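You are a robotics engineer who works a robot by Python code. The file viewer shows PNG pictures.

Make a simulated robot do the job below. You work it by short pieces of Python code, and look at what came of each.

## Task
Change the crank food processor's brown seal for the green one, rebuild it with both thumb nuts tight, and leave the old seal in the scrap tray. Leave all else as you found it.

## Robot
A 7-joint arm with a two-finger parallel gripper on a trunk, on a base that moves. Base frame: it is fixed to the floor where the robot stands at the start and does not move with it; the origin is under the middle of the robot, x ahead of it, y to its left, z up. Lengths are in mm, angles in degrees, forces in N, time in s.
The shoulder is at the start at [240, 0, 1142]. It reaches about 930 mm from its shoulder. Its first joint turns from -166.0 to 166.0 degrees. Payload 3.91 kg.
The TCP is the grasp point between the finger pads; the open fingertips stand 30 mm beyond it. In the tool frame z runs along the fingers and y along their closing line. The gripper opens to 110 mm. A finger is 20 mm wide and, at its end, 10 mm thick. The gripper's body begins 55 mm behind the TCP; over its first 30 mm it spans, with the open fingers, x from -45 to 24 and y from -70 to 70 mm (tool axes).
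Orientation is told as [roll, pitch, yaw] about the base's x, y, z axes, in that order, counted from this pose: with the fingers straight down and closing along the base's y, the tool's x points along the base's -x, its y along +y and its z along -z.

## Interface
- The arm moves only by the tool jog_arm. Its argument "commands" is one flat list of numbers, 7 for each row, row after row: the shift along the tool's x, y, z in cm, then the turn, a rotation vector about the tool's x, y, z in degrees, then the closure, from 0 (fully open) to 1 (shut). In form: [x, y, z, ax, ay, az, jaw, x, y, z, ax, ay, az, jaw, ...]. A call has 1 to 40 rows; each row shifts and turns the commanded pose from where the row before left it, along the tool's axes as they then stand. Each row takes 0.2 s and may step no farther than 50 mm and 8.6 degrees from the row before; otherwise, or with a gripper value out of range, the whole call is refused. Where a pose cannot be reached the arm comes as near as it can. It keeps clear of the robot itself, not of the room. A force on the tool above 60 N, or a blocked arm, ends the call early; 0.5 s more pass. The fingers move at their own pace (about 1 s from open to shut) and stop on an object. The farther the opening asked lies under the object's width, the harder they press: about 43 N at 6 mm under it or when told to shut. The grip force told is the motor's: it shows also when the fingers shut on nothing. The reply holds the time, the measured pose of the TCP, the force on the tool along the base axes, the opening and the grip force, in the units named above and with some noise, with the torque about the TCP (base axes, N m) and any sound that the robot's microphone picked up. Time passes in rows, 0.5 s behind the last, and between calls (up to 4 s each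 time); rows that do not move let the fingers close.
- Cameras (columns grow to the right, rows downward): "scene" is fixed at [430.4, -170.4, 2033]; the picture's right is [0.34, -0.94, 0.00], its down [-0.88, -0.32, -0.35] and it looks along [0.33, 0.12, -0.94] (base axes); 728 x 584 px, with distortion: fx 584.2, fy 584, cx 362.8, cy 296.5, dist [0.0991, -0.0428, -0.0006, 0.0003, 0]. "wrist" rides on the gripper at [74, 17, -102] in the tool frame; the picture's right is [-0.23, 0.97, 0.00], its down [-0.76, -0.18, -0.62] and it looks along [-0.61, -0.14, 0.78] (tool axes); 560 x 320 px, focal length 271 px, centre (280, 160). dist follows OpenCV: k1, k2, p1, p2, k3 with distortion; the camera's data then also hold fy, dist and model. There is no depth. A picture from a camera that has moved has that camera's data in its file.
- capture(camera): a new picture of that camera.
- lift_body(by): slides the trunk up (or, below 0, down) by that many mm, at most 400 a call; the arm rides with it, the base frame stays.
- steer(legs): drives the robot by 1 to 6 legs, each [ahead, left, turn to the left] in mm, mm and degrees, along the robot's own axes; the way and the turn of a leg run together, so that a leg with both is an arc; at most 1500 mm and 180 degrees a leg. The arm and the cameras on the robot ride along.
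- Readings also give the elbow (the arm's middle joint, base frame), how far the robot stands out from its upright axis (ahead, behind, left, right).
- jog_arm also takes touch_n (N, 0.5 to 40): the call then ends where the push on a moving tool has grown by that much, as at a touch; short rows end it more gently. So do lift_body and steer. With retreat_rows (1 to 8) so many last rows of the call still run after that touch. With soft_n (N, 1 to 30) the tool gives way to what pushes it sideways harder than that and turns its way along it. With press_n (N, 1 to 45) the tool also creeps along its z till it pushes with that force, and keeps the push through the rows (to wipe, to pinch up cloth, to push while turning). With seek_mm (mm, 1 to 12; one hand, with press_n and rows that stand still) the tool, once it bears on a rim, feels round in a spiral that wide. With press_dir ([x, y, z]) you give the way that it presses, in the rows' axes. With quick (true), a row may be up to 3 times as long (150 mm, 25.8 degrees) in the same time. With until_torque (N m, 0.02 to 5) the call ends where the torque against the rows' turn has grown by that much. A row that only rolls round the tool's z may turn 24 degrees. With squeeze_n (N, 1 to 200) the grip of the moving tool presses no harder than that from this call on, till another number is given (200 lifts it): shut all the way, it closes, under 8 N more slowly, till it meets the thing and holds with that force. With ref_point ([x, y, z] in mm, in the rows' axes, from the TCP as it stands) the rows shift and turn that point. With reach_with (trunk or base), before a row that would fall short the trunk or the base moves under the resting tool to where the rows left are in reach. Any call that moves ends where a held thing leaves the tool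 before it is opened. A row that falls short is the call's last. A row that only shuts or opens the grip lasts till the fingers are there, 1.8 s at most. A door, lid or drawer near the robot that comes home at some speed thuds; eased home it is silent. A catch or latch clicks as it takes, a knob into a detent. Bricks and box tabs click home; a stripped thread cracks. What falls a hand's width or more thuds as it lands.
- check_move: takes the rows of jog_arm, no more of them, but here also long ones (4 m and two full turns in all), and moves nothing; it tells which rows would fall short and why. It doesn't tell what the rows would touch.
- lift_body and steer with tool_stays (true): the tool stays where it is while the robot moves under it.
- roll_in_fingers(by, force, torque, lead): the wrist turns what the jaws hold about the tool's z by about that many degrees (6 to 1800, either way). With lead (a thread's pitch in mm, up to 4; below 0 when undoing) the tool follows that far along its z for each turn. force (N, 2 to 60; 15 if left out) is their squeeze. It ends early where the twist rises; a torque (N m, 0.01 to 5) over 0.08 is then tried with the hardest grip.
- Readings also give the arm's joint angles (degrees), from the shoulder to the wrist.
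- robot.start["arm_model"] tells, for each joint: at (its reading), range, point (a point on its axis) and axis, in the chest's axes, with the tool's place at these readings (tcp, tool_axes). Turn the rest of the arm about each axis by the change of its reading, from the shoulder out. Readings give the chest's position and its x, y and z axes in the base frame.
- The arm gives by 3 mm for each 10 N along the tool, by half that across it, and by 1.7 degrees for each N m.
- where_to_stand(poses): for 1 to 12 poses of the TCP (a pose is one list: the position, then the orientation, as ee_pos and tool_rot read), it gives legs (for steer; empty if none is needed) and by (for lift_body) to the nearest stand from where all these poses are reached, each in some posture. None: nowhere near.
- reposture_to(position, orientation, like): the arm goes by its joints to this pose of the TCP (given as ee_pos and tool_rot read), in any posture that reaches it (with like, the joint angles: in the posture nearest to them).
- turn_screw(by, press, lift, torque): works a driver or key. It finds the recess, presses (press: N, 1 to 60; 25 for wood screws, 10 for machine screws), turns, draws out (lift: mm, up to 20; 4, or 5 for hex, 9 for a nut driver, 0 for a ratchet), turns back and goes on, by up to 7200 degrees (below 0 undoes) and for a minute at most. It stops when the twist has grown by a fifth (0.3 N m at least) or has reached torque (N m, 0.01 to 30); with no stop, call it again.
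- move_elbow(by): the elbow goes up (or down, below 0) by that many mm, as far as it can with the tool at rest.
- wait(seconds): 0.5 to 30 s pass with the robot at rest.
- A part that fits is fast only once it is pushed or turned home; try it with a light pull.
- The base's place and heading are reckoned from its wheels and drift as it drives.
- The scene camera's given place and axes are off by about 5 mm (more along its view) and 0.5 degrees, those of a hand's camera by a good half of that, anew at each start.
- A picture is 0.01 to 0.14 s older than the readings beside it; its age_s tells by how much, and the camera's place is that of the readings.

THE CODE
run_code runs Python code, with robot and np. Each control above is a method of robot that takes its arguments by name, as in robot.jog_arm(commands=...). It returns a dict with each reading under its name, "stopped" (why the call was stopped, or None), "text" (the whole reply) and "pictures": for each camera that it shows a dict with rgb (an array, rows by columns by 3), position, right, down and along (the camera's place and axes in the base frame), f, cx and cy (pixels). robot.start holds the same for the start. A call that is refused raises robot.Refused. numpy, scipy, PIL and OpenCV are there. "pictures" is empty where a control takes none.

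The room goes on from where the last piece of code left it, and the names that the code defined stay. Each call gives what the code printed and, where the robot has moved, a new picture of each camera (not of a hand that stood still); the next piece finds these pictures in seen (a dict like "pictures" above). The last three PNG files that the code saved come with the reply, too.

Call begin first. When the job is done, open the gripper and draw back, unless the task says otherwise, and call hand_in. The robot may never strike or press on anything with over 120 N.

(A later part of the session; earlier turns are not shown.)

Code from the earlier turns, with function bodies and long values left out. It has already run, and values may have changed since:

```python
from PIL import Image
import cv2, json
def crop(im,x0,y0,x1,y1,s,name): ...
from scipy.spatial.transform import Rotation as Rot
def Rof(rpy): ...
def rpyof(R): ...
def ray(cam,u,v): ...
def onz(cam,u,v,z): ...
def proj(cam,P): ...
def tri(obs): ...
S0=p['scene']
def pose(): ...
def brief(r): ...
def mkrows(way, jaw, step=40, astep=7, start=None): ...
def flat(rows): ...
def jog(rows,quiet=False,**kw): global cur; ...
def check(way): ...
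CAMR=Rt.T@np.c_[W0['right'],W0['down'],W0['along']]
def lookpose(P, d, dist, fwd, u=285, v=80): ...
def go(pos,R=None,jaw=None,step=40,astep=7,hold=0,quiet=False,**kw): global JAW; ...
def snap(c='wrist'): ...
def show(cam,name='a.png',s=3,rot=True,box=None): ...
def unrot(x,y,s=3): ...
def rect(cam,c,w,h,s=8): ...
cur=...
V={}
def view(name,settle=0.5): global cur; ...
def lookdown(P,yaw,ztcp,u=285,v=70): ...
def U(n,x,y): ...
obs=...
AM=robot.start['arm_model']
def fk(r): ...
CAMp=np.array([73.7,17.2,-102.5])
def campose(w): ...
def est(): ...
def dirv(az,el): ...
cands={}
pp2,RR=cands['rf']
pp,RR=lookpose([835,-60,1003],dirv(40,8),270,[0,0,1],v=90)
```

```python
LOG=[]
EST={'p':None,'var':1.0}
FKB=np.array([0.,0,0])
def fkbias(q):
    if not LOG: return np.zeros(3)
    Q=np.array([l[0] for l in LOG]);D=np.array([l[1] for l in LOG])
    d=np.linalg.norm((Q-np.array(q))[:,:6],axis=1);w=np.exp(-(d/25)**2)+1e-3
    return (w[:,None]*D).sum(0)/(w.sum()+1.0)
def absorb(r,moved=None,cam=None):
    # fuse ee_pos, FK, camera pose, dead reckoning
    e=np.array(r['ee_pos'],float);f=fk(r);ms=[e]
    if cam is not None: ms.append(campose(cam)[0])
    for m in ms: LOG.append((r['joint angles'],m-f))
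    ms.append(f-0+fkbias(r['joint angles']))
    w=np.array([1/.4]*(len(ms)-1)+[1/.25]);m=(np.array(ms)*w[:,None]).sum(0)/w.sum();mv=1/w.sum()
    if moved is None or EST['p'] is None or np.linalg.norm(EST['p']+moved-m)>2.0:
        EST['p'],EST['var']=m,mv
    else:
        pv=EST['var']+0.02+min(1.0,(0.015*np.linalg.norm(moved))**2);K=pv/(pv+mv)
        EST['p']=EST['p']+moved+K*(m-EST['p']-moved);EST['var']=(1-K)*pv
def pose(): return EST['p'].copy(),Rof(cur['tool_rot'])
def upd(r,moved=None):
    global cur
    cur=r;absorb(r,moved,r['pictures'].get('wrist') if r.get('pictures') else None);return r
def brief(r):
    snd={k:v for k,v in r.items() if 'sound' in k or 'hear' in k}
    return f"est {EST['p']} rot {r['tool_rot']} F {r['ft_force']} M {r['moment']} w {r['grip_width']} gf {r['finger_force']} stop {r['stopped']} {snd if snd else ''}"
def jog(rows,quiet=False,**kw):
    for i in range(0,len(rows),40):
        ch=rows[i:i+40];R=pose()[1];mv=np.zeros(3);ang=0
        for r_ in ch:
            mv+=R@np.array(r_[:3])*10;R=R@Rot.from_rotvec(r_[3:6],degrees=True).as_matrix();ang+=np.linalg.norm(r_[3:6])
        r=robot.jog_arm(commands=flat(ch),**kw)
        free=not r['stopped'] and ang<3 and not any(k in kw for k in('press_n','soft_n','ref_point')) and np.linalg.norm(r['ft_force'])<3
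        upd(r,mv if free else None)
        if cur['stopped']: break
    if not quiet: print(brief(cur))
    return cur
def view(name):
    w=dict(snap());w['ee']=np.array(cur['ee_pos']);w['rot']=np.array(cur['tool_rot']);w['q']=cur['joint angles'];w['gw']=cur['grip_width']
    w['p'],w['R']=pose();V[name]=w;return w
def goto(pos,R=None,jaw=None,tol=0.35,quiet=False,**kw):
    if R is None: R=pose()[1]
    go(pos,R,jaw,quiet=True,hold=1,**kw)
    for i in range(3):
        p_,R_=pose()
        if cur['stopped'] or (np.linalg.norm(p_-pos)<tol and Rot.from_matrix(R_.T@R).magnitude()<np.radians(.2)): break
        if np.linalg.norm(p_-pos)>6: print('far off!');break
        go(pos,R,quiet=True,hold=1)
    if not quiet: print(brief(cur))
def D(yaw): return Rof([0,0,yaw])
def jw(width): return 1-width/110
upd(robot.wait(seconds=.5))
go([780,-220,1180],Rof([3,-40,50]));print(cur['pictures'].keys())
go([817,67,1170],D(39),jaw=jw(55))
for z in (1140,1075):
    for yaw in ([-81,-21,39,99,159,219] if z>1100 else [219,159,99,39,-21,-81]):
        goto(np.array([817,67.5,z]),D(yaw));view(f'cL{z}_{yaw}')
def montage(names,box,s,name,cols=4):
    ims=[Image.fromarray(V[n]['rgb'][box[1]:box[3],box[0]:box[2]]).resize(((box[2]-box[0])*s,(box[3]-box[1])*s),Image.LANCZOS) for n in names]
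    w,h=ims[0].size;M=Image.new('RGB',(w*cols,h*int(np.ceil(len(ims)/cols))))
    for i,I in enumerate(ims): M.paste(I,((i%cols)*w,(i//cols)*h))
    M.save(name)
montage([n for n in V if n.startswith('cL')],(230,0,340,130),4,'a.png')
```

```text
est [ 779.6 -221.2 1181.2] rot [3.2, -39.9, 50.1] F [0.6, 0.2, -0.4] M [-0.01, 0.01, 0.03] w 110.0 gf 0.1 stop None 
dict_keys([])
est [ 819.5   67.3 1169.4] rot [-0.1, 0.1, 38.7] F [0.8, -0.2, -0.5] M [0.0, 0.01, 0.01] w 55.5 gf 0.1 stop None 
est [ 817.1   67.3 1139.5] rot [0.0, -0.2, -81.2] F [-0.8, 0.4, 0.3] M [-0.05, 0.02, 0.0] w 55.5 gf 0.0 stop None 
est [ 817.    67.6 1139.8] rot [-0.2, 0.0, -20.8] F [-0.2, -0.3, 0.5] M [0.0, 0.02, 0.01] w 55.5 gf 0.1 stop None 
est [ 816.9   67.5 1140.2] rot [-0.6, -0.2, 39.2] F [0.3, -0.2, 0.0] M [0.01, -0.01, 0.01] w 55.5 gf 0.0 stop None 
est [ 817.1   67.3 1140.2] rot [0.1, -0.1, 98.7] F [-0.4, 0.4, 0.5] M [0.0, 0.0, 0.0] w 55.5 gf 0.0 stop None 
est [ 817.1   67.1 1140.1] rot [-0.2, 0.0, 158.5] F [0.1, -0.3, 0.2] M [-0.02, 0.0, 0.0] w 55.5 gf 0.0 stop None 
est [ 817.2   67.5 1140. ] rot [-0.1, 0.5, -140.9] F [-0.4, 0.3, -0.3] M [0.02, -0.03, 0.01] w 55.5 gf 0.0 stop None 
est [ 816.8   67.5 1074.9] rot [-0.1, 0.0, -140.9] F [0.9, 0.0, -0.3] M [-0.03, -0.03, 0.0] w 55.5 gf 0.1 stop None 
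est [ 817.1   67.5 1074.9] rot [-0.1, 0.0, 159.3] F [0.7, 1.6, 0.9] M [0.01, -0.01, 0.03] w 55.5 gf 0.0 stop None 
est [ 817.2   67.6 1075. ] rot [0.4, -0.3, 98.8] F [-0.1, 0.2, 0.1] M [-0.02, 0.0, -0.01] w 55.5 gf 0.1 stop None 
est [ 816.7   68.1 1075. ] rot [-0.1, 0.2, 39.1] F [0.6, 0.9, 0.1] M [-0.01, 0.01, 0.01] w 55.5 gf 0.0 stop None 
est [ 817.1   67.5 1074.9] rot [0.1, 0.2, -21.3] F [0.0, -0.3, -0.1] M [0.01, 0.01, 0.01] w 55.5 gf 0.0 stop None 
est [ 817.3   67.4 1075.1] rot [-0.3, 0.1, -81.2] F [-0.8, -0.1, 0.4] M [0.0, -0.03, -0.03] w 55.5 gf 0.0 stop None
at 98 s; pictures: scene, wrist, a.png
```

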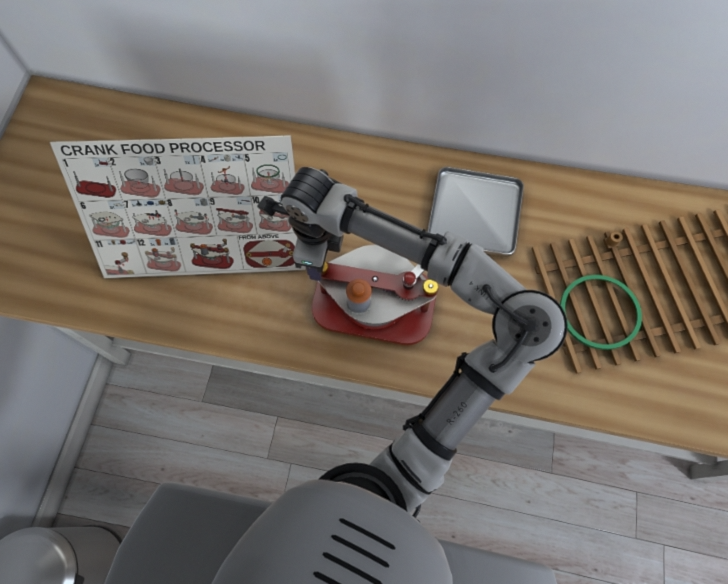

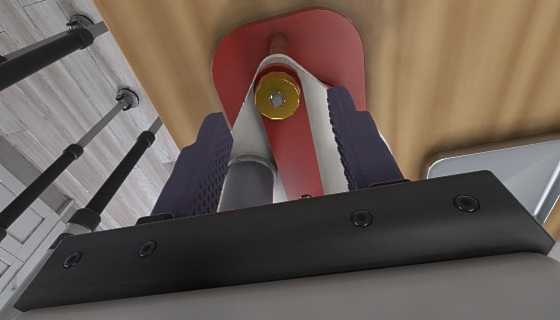

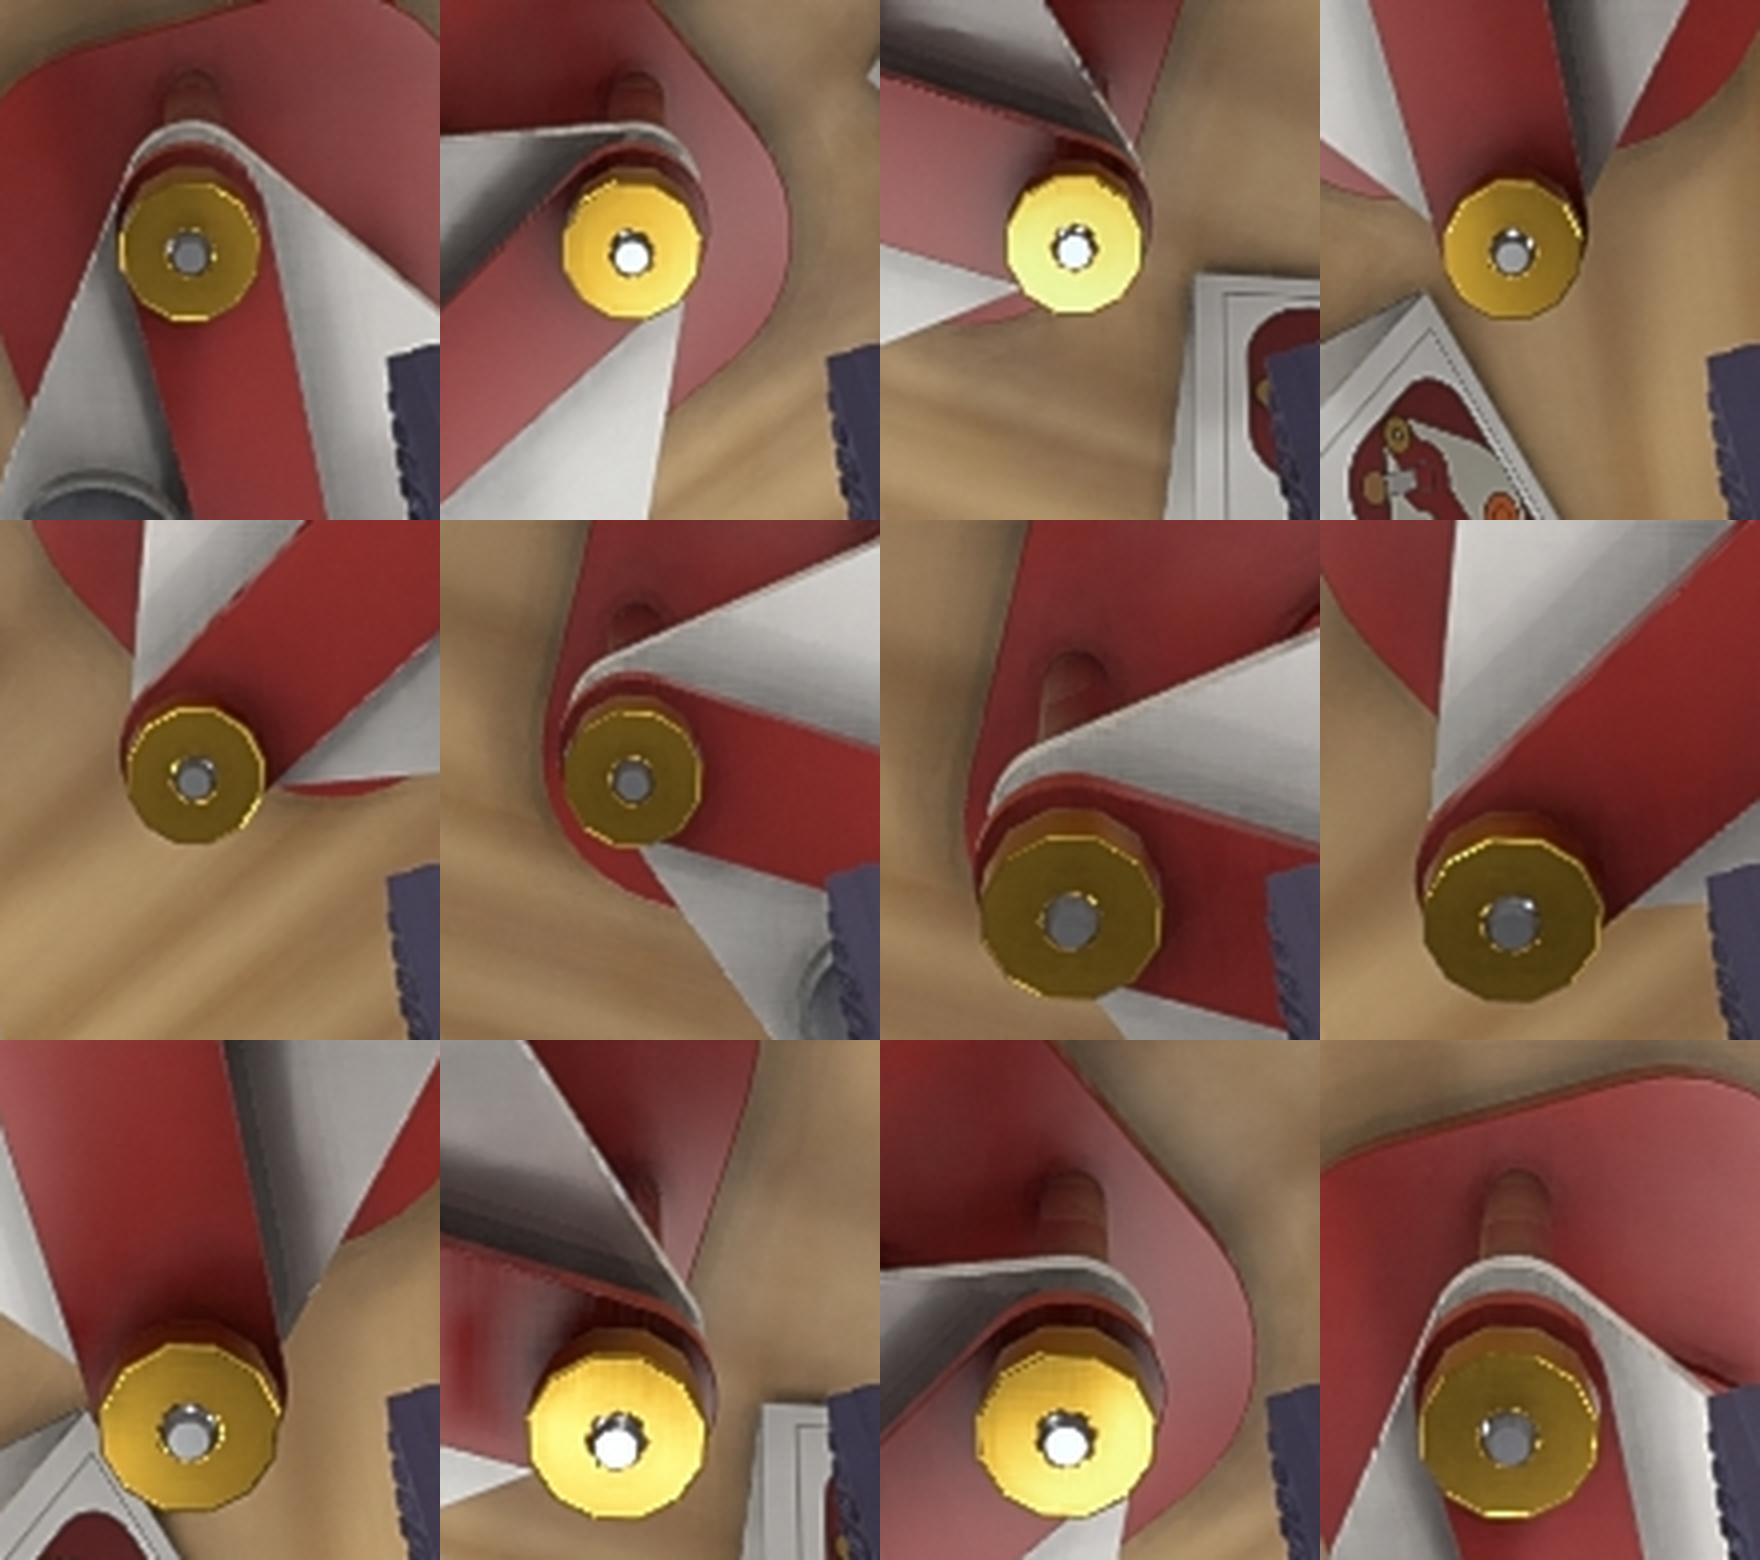

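```python
from scipy.optimize import least_squares
for n,w in V.items():
    if 'p' not in w:
        w['p']=(w['ee']+campose(w)[0])/2;w['R']=Rof(w['rot'])
names=[n for n in V if n.startswith('cL')]
pk=[(190,254),(630,256),(1074,252),(1512,257),(194,781),(631,783),(1071,925),(1514,928),(188,1439),(617,1446),(1064,1446),(1508,1442)]
OB=[]
for i,(n,(x,y)) in enumerate(zip(names,pk)):
    OB.append(('pL',n,230+(x-440*(i%4))/4-.5,(y-520*(i//4))/4-.5))
obs['pR']+=[('r',825,629),('rf',962,579)]
obs['sp']+=[('rf',725,656)]
obs['cap']+=[('r',798,523),('rf',829,510)]
obs['shc']=[('t99',842,530),('t189',1225,861)]
obs['shb']=[('t99',1103,426),('r',1192,688)]
obs['sht']=[('rf',716,409)]
for k,o in obs.items():
    if len(o)>1:
        for n,x,y in o: OB.append((k,n,*unrot(x,y)))
CAMR=Rot.from_matrix(CAMR).as_matrix()
CAMp0=CAMp.copy();CAMR0=CAMR.copy()
def mkcam(p_,R_,cp,cR,rgb=None):
    Rc=R_@cR;return dict(position=p_+R_@cp,right=Rc[:,0],down=Rc[:,1],along=Rc[:,2],f=271.3,cx=CX,cy=CY,rgb=rgb)
CX,CY=279.5,159.5
def BA(OB,sig=.35):
    ks=sorted({o[0] for o in OB});vs=sorted({o[1] for o in OB})
    P0=[tri([(V[n],u,v) for k_,n,u,v in OB if k_==k])[0] for k in ks]
    def res(x):
        cp=CAMp0+x[:3];cR=Rot.from_rotvec(x[3:6],degrees=True).as_matrix()@CAMR0
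        P=x[6:6+3*len(ks)].reshape(-1,3);dv=x[6+3*len(ks):].reshape(-1,6);r=[]
        cams={n:mkcam(V[n]['p']+dv[i,:3],Rot.from_rotvec(dv[i,3:],degrees=True).as_matrix()@V[n]['R'],cp,cR) for i,n in enumerate(vs)}
        for k,n,u,v in OB: r+=list((proj(cams[n],P[ks.index(k)])-[u,v])/(sig if k in('pL','pR','sp') else 2*sig))
        return np.r_[r,x[:3]/3,x[3:6]/.3,(dv[:,:3]/.35).ravel(),(dv[:,3:]/.05).ravel()]
    s=least_squares(res,np.r_[np.zeros(6),np.ravel(P0),np.zeros(6*len(vs))])
    cov=np.linalg.inv(s.jac.T@s.jac);sd=np.sqrt(np.diag(cov))
    print('cam',np.round(s.x[:6],2).tolist(),'sd',np.round(sd[:6],2).tolist(),'cost',s.cost,len(OB))
    for i,k in enumerate(ks): print(k,s.x[6+3*i:9+3*i],np.round(sd[6+3*i:9+3*i],2).tolist())
    print(np.round(s.fun[:2*len(OB)].reshape(-1,2).T,1));print(dict(zip(vs,np.round(s.x[6+3*len(ks):].reshape(-1,6)[:,:3],1).tolist())))
    return s.x[:6],dict(zip(ks,s.x[6:6+3*len(ks)].reshape(-1,3)))
xc,PT=BA(OB)
cp=CAMp0+xc[:3];cR=Rot.from_rotvec(xc[3:6],degrees=True).as_matrix()@CAMR0
tc=mkcam(np.zeros(3),np.eye(3),cp,cR)
for wd in (110,55.5):
  print(wd,[(x,y,np.round(proj(tc,[x,y,30]),1).tolist()) for x in(10,-10) for y in (wd/2,-wd/2)])
show(V['t9'],'a.png',6,False,(140,50,440,200));show(V['cL1140_99'],'b.png',8,False,(180,60,380,200))
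```

```text
cam [-1.68, 2.32, -1.33, 0.17, 0.16, -0.0] sd [0.54, 0.43, 1.36, 0.11, 0.13, 0.1] cost 18.43918347492916 35
cap [ 843.7  -99.1 1055.1] [0.34, 0.42, 0.93]
pL [ 816.7   67.2 1027.4] [0.13, 0.13, 1.16]
pR [ 850.6 -140.6 1028.2] [0.3, 0.46, 0.74]
push [ 784.9  -22.5 1070.3] [0.38, 0.42, 1.32]
shb [1030.3  204.1  881.5] [1.83, 3.28, 2.31]
shc [854.6 119.6 902.5] [0.95, 2.58, 4.83]
sp [ 833.7  -37.  1013.6] [0.24, 0.28, 0.83]
[[-0.1  0.4  0.6  0.   0.1  0.8 -0.3 -0.6 -0.1  1.1  0.  -0.4  0.1 -0.7 -0.4 -0.  -0.1  0.7 -0.1 -0.2  0.4  0.2 -1.2 -0.4 -0.7 -0.4  0.6 -0.9 -0.4
   0.3  1.2  0.1  0.1 -0.1  0.1]
 [ 0.7  0.3  0.  -0.4 -0.7  0.4  0.2 -0.4  0.4 -0.5 -0.1  0.8 -0.5 -0.2 -0.7  0.2 -0.5  0.4 -0.4  0.   0.9  0.5 -0.3 -0.3  0.1  0.4  0.4 -1.1  0.3
  -0.6  0.4  0.1 -0.1  0.  -0.1]]
{'cL1075_-21': [-0.0, 0.0, -0.0], 'cL1075_-81': [-0.3, -0.4, 0.2], 'cL1075_159': [0.4, 0.2, -0.1], 'cL1075_219': [-0.2, 0.1, 0.0], 'cL1075_39': [-0.5, 0.5, -0.1], 'cL1075_99': [0.1, 0.2, 0.1], 'cL1140_-21': [0.2, 0.1, 0.0], 'cL1140_-81': [-0.1, -0.3, 0.1], 'cL1140_159': [0.2, -0.2, -0.1], 'cL1140_219': [0.0, -0.4, 0.1], 'cL1140_39': [-0.1, 0.2, 0.0], 'cL1140_99': [-0.0, -0.2, -0.1], 'r': [-0.3, -0.0, 0.1], 'rf': [0.1, -0.1, -0.3], 't189': [0.2, 0.3, -0.0], 't9': [-0.1, -0.0, -0.0], 't99': [0.4, 0.0, 0.0]}
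110 [(10, 55.0, [377.0, 76.3]), (10, -55.0, [177.0, 119.1]), (-10, 55.0, [377.3, 110.8]), (-10, -55.0, [192.0, 147.1])]
55.5 [(10, 27.75, [323.2, 87.8]), (10, -27.75, [222.6, 109.4]), (-10, 27.75, [327.8, 120.5]), (-10, -27.75, [234.5, 138.8])]
at 98 s; pictures: a.png, b.png
```

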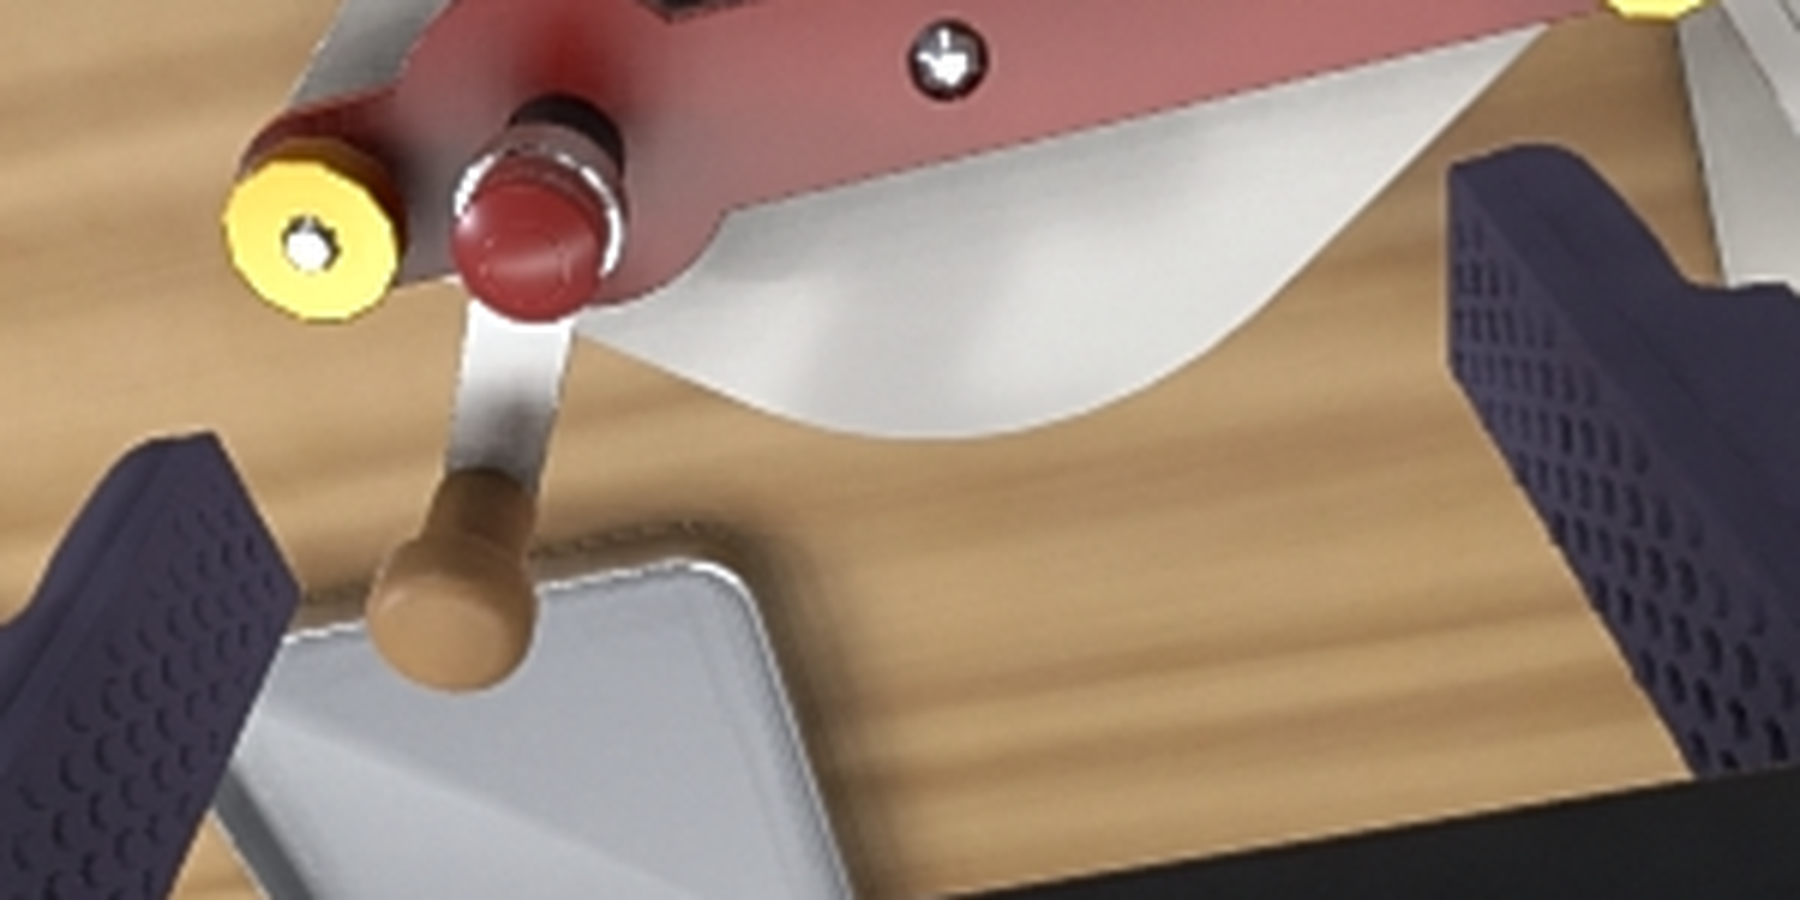

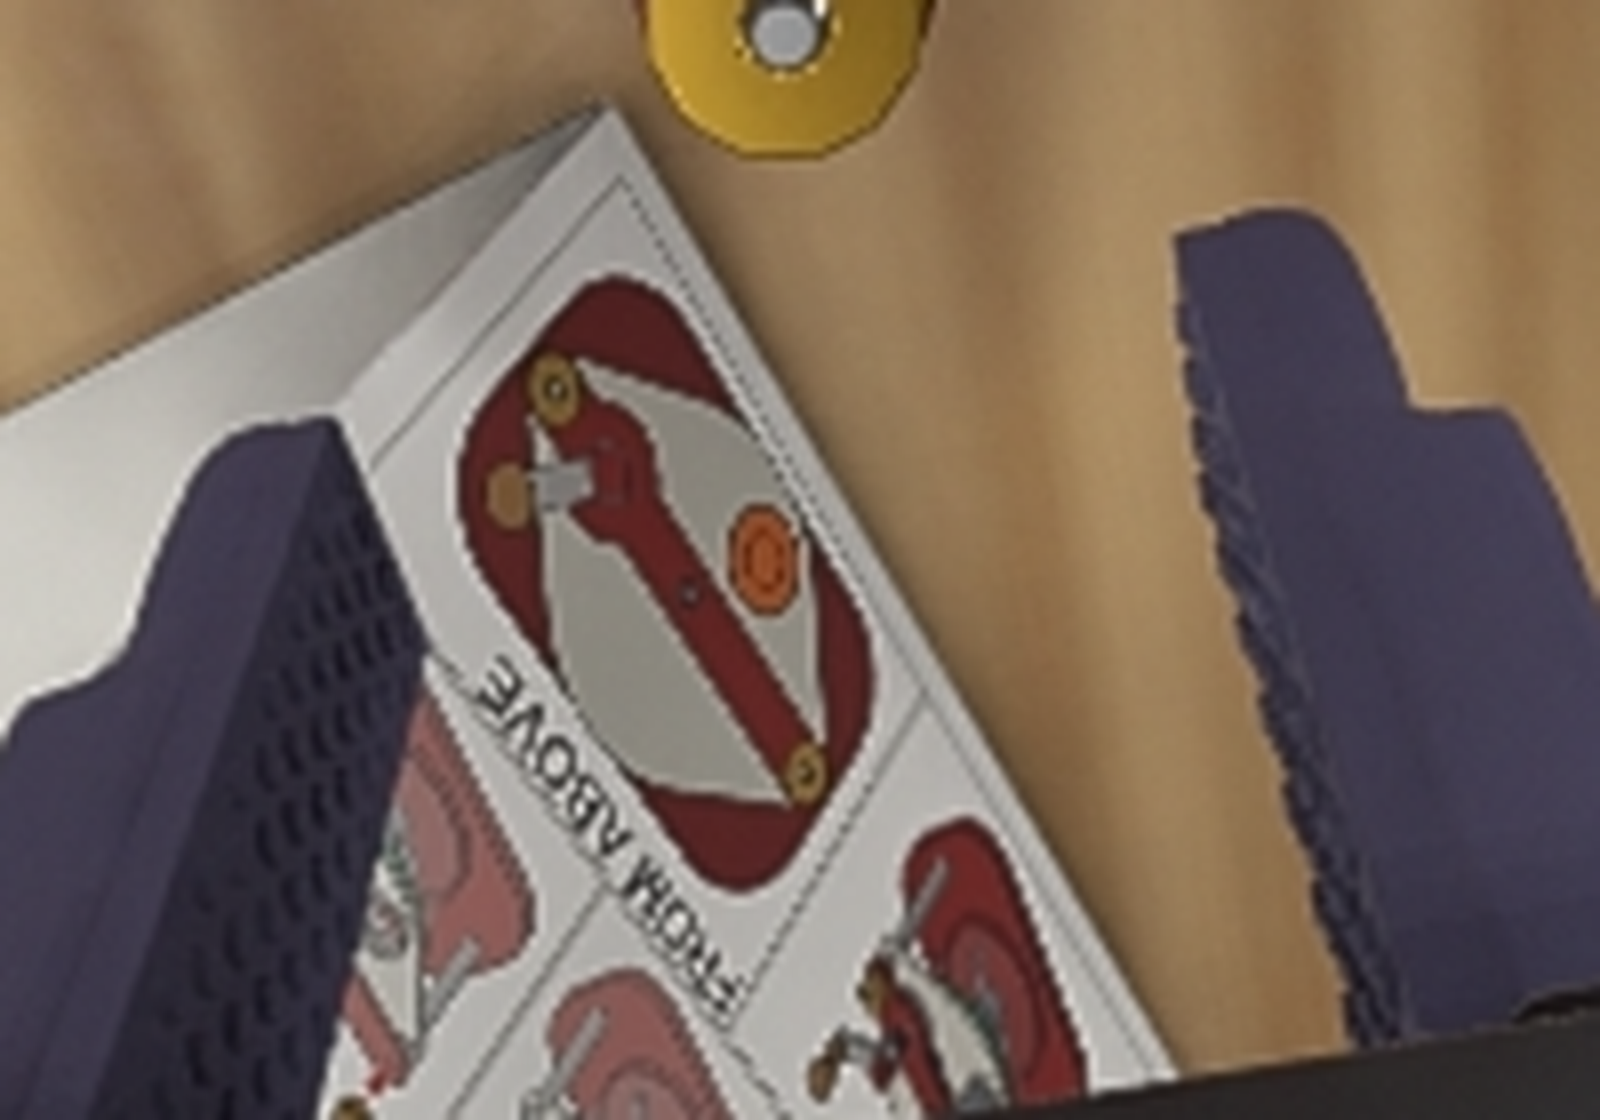

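```python
FO=[(1,55,381.2,77.0),(-1,55,381.0,110.3),(1,-55,175.2,121.5),(-1,-55,189.5,148.2),(1,27.75,326.0,88.9),(1,-27.75,221.4,111.6),(-1,-27.75,232.8,139.5)]
OB=[o for o in OB if o[0] not in('shc',)]
def BA2(OB,sig=.35):
    ks=sorted({o[0] for o in OB});vs=sorted({o[1] for o in OB})
    P0=[tri([(V[n],u,v) for k_,n,u,v in OB if k_==k])[0] for k in ks]
    def res(x):
        fx=x[-4:];x=x[:-4]
        cp=CAMp0+x[:3];cR=Rot.from_rotvec(x[3:6],degrees=True).as_matrix()@CAMR0
        P=x[6:6+3*len(ks)].reshape(-1,3);dv=x[6+3*len(ks):].reshape(-1,6);r=[]
        cams={n:mkcam(V[n]['p']+dv[i,:3],Rot.from_rotvec(dv[i,3:],degrees=True).as_matrix()@V[n]['R'],cp,cR) for i,n in enumerate(vs)}
        for k,n,u,v in OB: r+=list((proj(cams[n],P[ks.index(k)])-[u,v])/(sig if k in('pL','pR','sp') else 2*sig))
        tc=mkcam(np.zeros(3),np.eye(3),cp,cR)
        for sx,y,u,v in FO: r+=list((proj(tc,[sx*(10+fx[0])+fx[3],y+np.sign(y)*fx[1],30+fx[2]])-[u,v])/.4)
        return np.r_[r,x[:3]/3,x[3:6]/.3,(dv[:,:3]/.35).ravel(),(dv[:,3:]/.05).ravel(),fx/[1,1,1,.3]]
    s=least_squares(res,np.r_[np.zeros(6),np.ravel(P0),np.zeros(6*len(vs)),np.zeros(4)])
    cov=np.linalg.inv(s.jac.T@s.jac);sd=np.sqrt(np.diag(cov))
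    print('cam',np.round(s.x[:6],2).tolist(),'sd',np.round(sd[:6],2).tolist(),'cost',s.cost,len(OB),'finger',np.round(s.x[-4:],2).tolist())
    for i,k in enumerate(ks): print(k,s.x[6+3*i:9+3*i],np.round(sd[6+3*i:9+3*i],2).tolist())
    print(np.round(s.fun[2*len(OB):2*len(OB)+14],1))
    return s.x[:6],dict(zip(ks,s.x[6:6+3*len(ks)].reshape(-1,3)))
xc,PT=BA2(OB)
cp=CAMp0+xc[:3];cR=Rot.from_rotvec(xc[3:6],degrees=True).as_matrix()@CAMR0
def CC(n):
    w=V[n] if isinstance(n,str) else n
    return mkcam(w['p'],w['R'],cp,cR,w['rgb'])
def TC(n):
    w=V[n] if isinstance(n,str) else n
    return mkcam(np.zeros(3),np.eye(3),cp,cR,w['rgb'])
from PIL import ImageDraw
def plane(cam,c,e1,e2,w,h,s=8,grid=10,lab=(0,0),circ=(),segs=()):
    # picture of plane through c; right=e1, up=e2
    X,Y=np.meshgrid((np.arange(int(w*s))+.5)/s-w/2,h/2-(np.arange(int(h*s))+.5)/s)
    P=np.array(c)+X.reshape(-1,1)*np.array(e1)+Y.reshape(-1,1)*np.array(e2)
    uv=proj(cam,P).astype(np.float32)
    im=cv2.remap(cam['rgb'],uv[:,0].reshape(X.shape),uv[:,1].reshape(X.shape),cv2.INTER_CUBIC)
    I=Image.fromarray(im);d=ImageDraw.Draw(I,'RGBA')
    if grid:
        for g in np.arange(np.ceil((lab[0]-w/2)/grid)*grid,lab[0]+w/2,grid):
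            x=(g-lab[0]+w/2)*s;d.line([x,0,x,h*s],fill=(0,255,255,60));d.text((x+2,2),'%g'%g,fill=(0,255,255,255))
        for g in np.arange(np.ceil((lab[1]-h/2)/grid)*grid,lab[1]+h/2,grid):
            y=(h/2-(g-lab[1]))*s;d.line([0,y,w*s,y],fill=(0,255,255,60));d.text((2,y+2),'%g'%g,fill=(0,255,255,255))
    for a,b,r in circ:
        x=(a-lab[0]+w/2)*s;y=(h/2-(b-lab[1]))*s;d.ellipse([x-r*s,y-r*s,x+r*s,y+r*s],outline=(0,255,0,220))
    for a,b,a2,b2 in segs:
        d.line([(a-lab[0]+w/2)*s,(h/2-(b-lab[1]))*s,(a2-lab[0]+w/2)*s,(h/2-(b2-lab[1]))*s],fill=(0,255,0,220))
    return I
# machine frame: origin at spindle, a along bridge to the right, b away from the robot
O=(PT['pL']+PT['pR'])/2;O[2]=0;ea=PT['pR']-PT['pL'];ea[2]=0;LP=np.linalg.norm(ea)/2;ea/=2*LP;eb=np.cross([0,0,1],ea);ez=np.array([0,0,1.])
YM=np.degrees(np.arctan2(eb[1],eb[0]));print(O,LP,YM)
def M(a,b,z): return O+a*ea+b*eb+z*ez
def toM(P): P=np.array(P)-O;return np.array([P@ea,P@eb,P[2]])
def top(n,a,b,z,w,h,s=8,**kw): return plane(CC(n),M(a,b,z),ea,eb,w,h,s,lab=(a,b),**kw)
def side(n,P,w,h,s=8,**kw):
    c=CC(n);d=np.array(P)-c['position'];d[2]=0;d/=np.linalg.norm(d);return plane(c,P,np.cross(d,ez),ez,w,h,s,lab=(0,P[2]),**kw)
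def row(ims,name=None,cols=None):
    cols=cols or len(ims);w=max(i.size[0] for i in ims);h=max(i.size[1] for i in ims)
    Mm=Image.new('RGB',(w*cols,h*int(np.ceil(len(ims)/cols))))
    for i,I in enumerate(ims): Mm.paste(I,((i%cols)*w,(i//cols)*h))
    if name: Mm.save(name)
    return Mm
for k in PT: print(k,toM(PT[k]))
row([side('rf',M(105,0,1010),60,110,8,grid=5),side('rf',M(63,0,1025),60,110,8,grid=5),side('rf',M(-22,-46,1025),70,110,8,grid=5)],'a.png')
row([side('r',M(105,0,1010),60,110,8,grid=5),side('r',M(63,30,1040),110,110,8,grid=5)],'b.png')
top('t189',0,0,1013,260,190,6).save('c.png')
```

```text
cam [-2.12, 1.55, 0.12, -0.0, 0.2, 0.01] sd [0.48, 0.31, 0.92, 0.08, 0.12, 0.08] cost 24.185381613930225 33 finger [-0.53, 0.96, -0.33, 0.03]
cap [ 843.6  -98.8 1054.4] [0.33, 0.39, 0.72]
pL [ 816.8   67.2 1026.6] [0.12, 0.13, 0.81]
pR [ 850.5 -140.2 1027.6] [0.27, 0.39, 0.54]
push [ 785.2  -22.5 1069.6] [0.37, 0.41, 1.1]
shb [1028.5  202.4  881.4] [1.68, 3.17, 2.28]
sp [ 833.7  -36.9 1013.1] [0.24, 0.28, 0.67]
[-1.3  0.7 -0.6  0.1 -0.3 -0.3  0.2 -0.2  0.8  0.1 -0.9 -0.2 -0.5  0.3]
[833.6 -36.5   0. ] 105.02327529974299 9.226822018597598
cap [  63.1   -0.1 1054.4]
pL [-105.    -0.  1026.6]
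pR [ 105.     0.  1027.6]
push [ -21.6  -45.6 1069.6]
shb [-204.6  230.6  881.4]
sp [   0.4    0.  1013.1]
at 98 s; pictures: a.png, b.png, c.png
```

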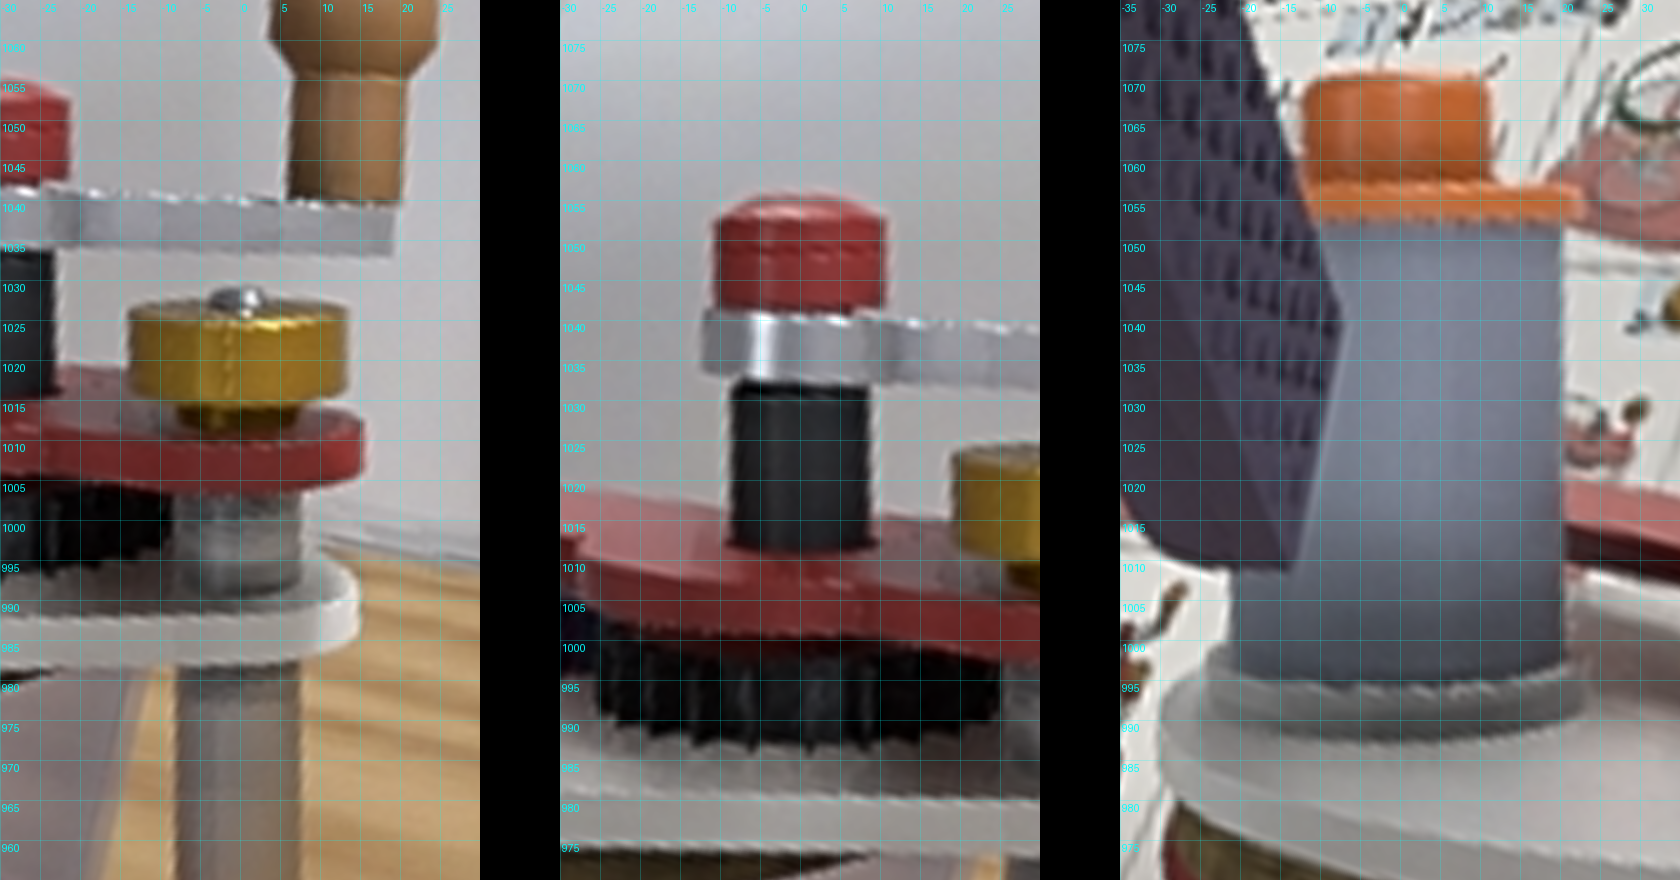

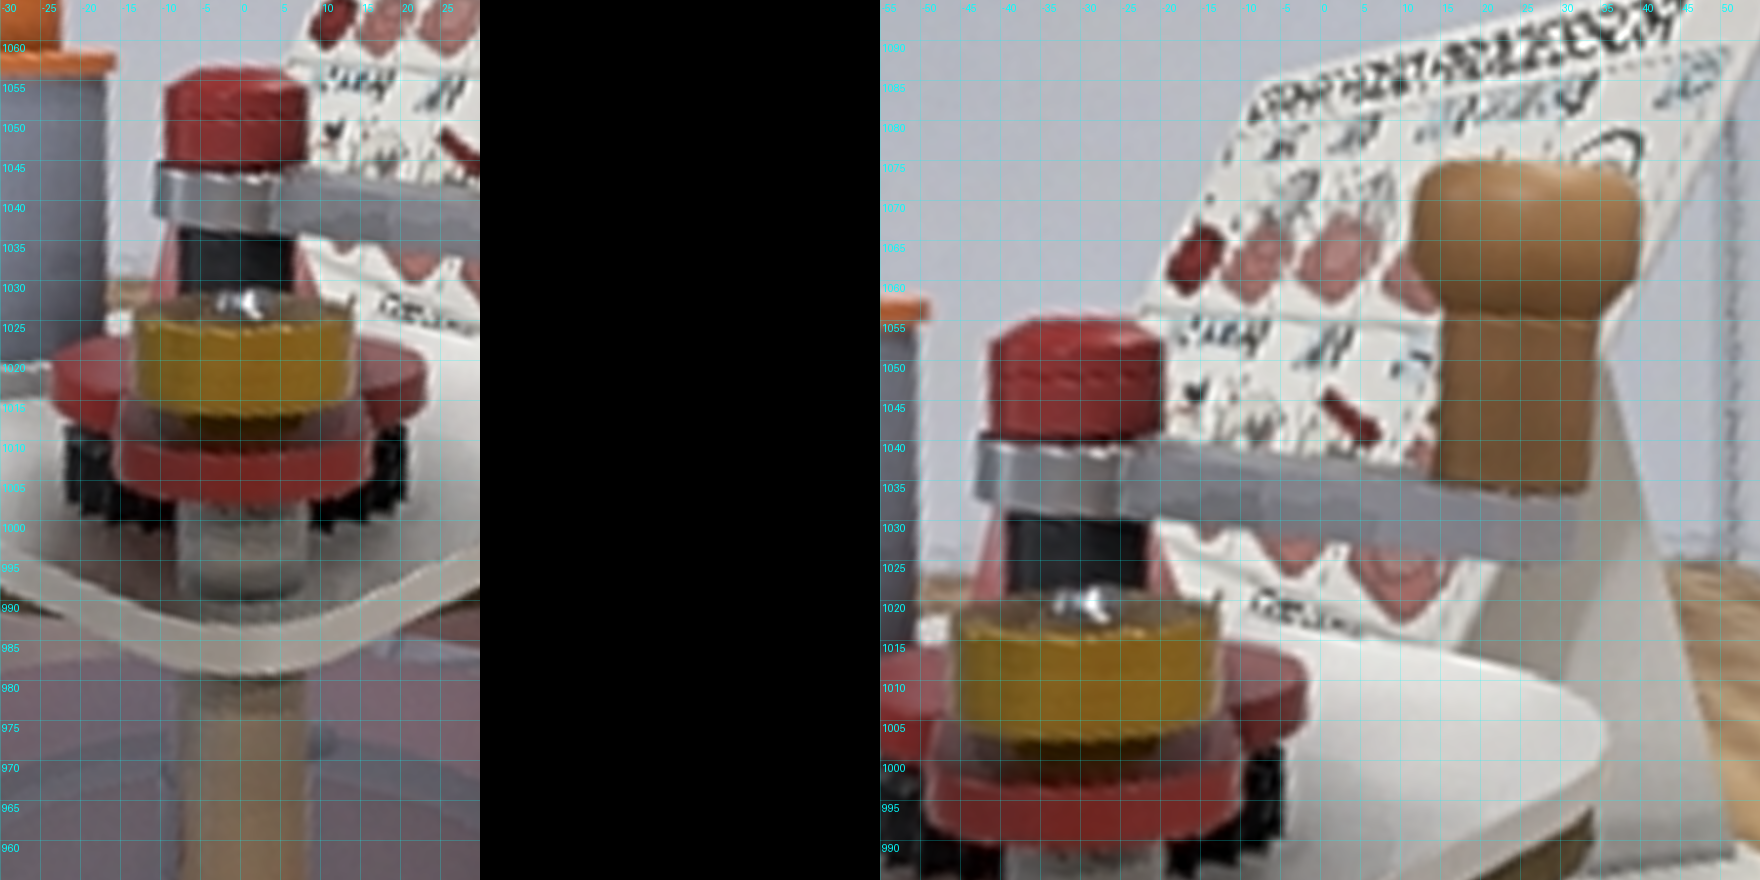

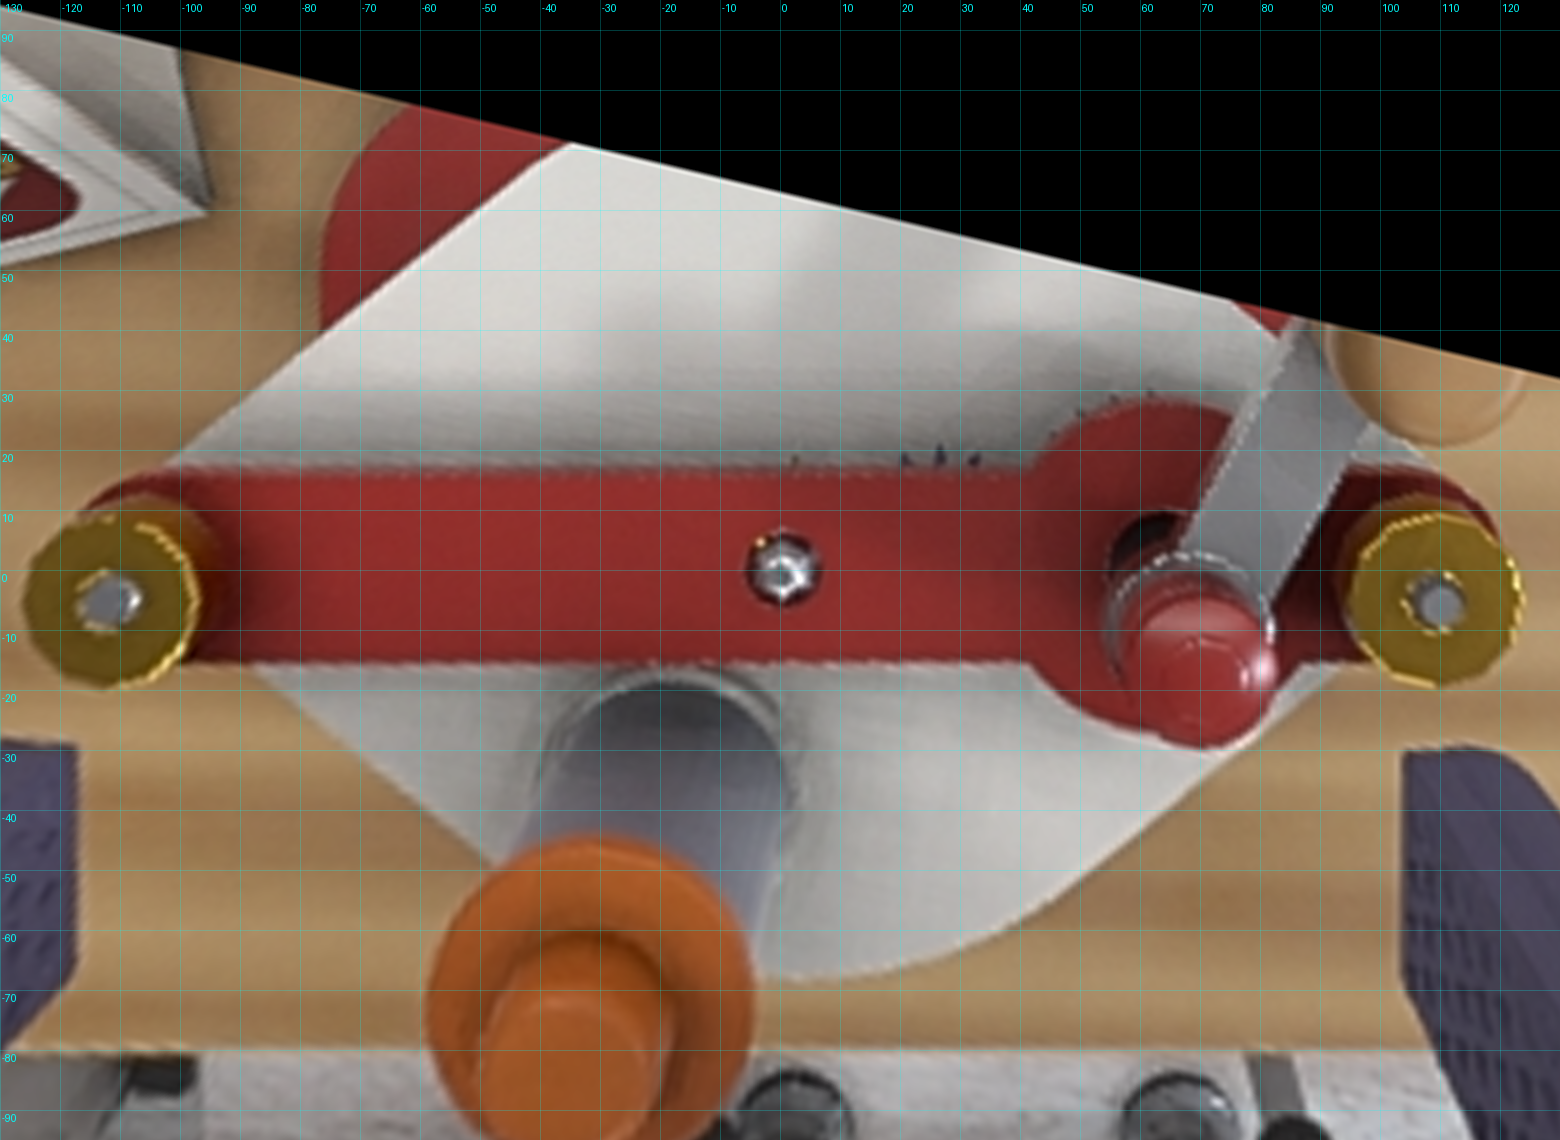

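```python
CAMp=CAMp0;CAMR=CAMR0
go([817,67,1170],D(-40),quiet=True)
goto(M(230,-20,1170),D(YM),jaw=0);view('area')
goto(M(230,130,1130),D(YM));view('area2')
goto(M(440,40,1080),D(YM));view('green')
goto(M(230,-30,1080),D(YM),jaw=jw(20))
goto(M(230,-30,930),D(YM))
r=go(M(230,-30,900),D(YM),step=2,touch_n=3);print(r['text'])
goto(M(230,-30,1000),D(YM),jaw=0)
plane(S0,M(200,80,881),ea,eb,1100,620,1.5,grid=50,lab=(200,80)).save('a.png')
top('green',470,50,910,300,260,5).save('b.png')
top('area2',200,200,890,400,300,3.5,grid=20).save('c.png')
```

```text
est [ 850.8 -266.9 1169.7] rot [0.1, -0.4, 9.0] F [-0.5, -0.1, 0.0] M [0.0, -0.03, -0.02] w 110.1 gf 0.1 stop None 
est [ 999.1 -242.6 1129.6] rot [0.1, 0.0, 9.3] F [-0.4, 0.2, -0.2] M [0.01, -0.01, -0.02] w 110.1 gf 0.0 stop None 
est [ 943.3 -464.4 1079.8] rot [-0.3, -0.2, 9.3] F [0.2, 0.4, -0.4] M [-0.03, -0.01, 0.02] w 110.1 gf 0.1 stop None 
est [ 841.  -268.1 1079.8] rot [0.0, 0.0, 9.3] F [-0.1, 0.5, 0.4] M [0.03, 0.03, 0.02] w 20.4 gf 0.0 stop None 
est [ 840.8 -268.3  930.2] rot [0.0, 0.0, 9.3] F [0.2, 0.1, -0.2] M [0.03, 0.04, -0.02] w 20.4 gf 0.1 stop None 
est [ 841.1 -267.9  909.5] rot [0.0, 0.0, 9.3] F [-0.8, 0.3, 0.9] M [0.0, -0.02, 0.02] w 20.4 gf 0.1 stop stopped in row 13: the force on the tool changed by as much as was asked; the commanded pose now lies on the row's line, as far along as the tool got 
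time_s: 120.1
ee_pos: [841.1, -268.0, 909.8]
tool_rot: [0.0, 0.0, 9.3]
ft_force: [-0.8, 0.3, 0.9]
moment: [0.0, -0.02, 0.02]
grip_width: 20.4
finger_force: 0.1
joint angles: [83.6, 90.3, -93.3, 118.3, 88.8, -87.0, 34.2]
elbow: [556.0, -489.8, 1133.0]
joints allow a turn about the tool's z of: [140.0, -200.0]
trunk travel left (down, up): [-650.0, 33.0]
robot x, y, heading: [192.4, -190.1, 9.1]
stands out: [681.0, 340.0, 340.0, 420.0]
chest position: [328.9, -167.1, 1134.6]
chest axes: [[0.988, 0.1542, 0.0001], [-0.1542, 0.988, 0.0], [-0.0001, 0.0, 1.0]]
stopped in row 13: the force on the tool changed by as much as was asked; the commanded pose now lies on the row's line, as far along as the tool got
est [ 840.4 -268.4 1000.1] rot [0.0, -0.2, 8.9] F [0.4, 0.4, 0.4] M [-0.02, -0.01, -0.01] w 109.9 gf 0.1 stop None
at 123 s; pictures: scene, wrist, a.png, b.png, c.png
```

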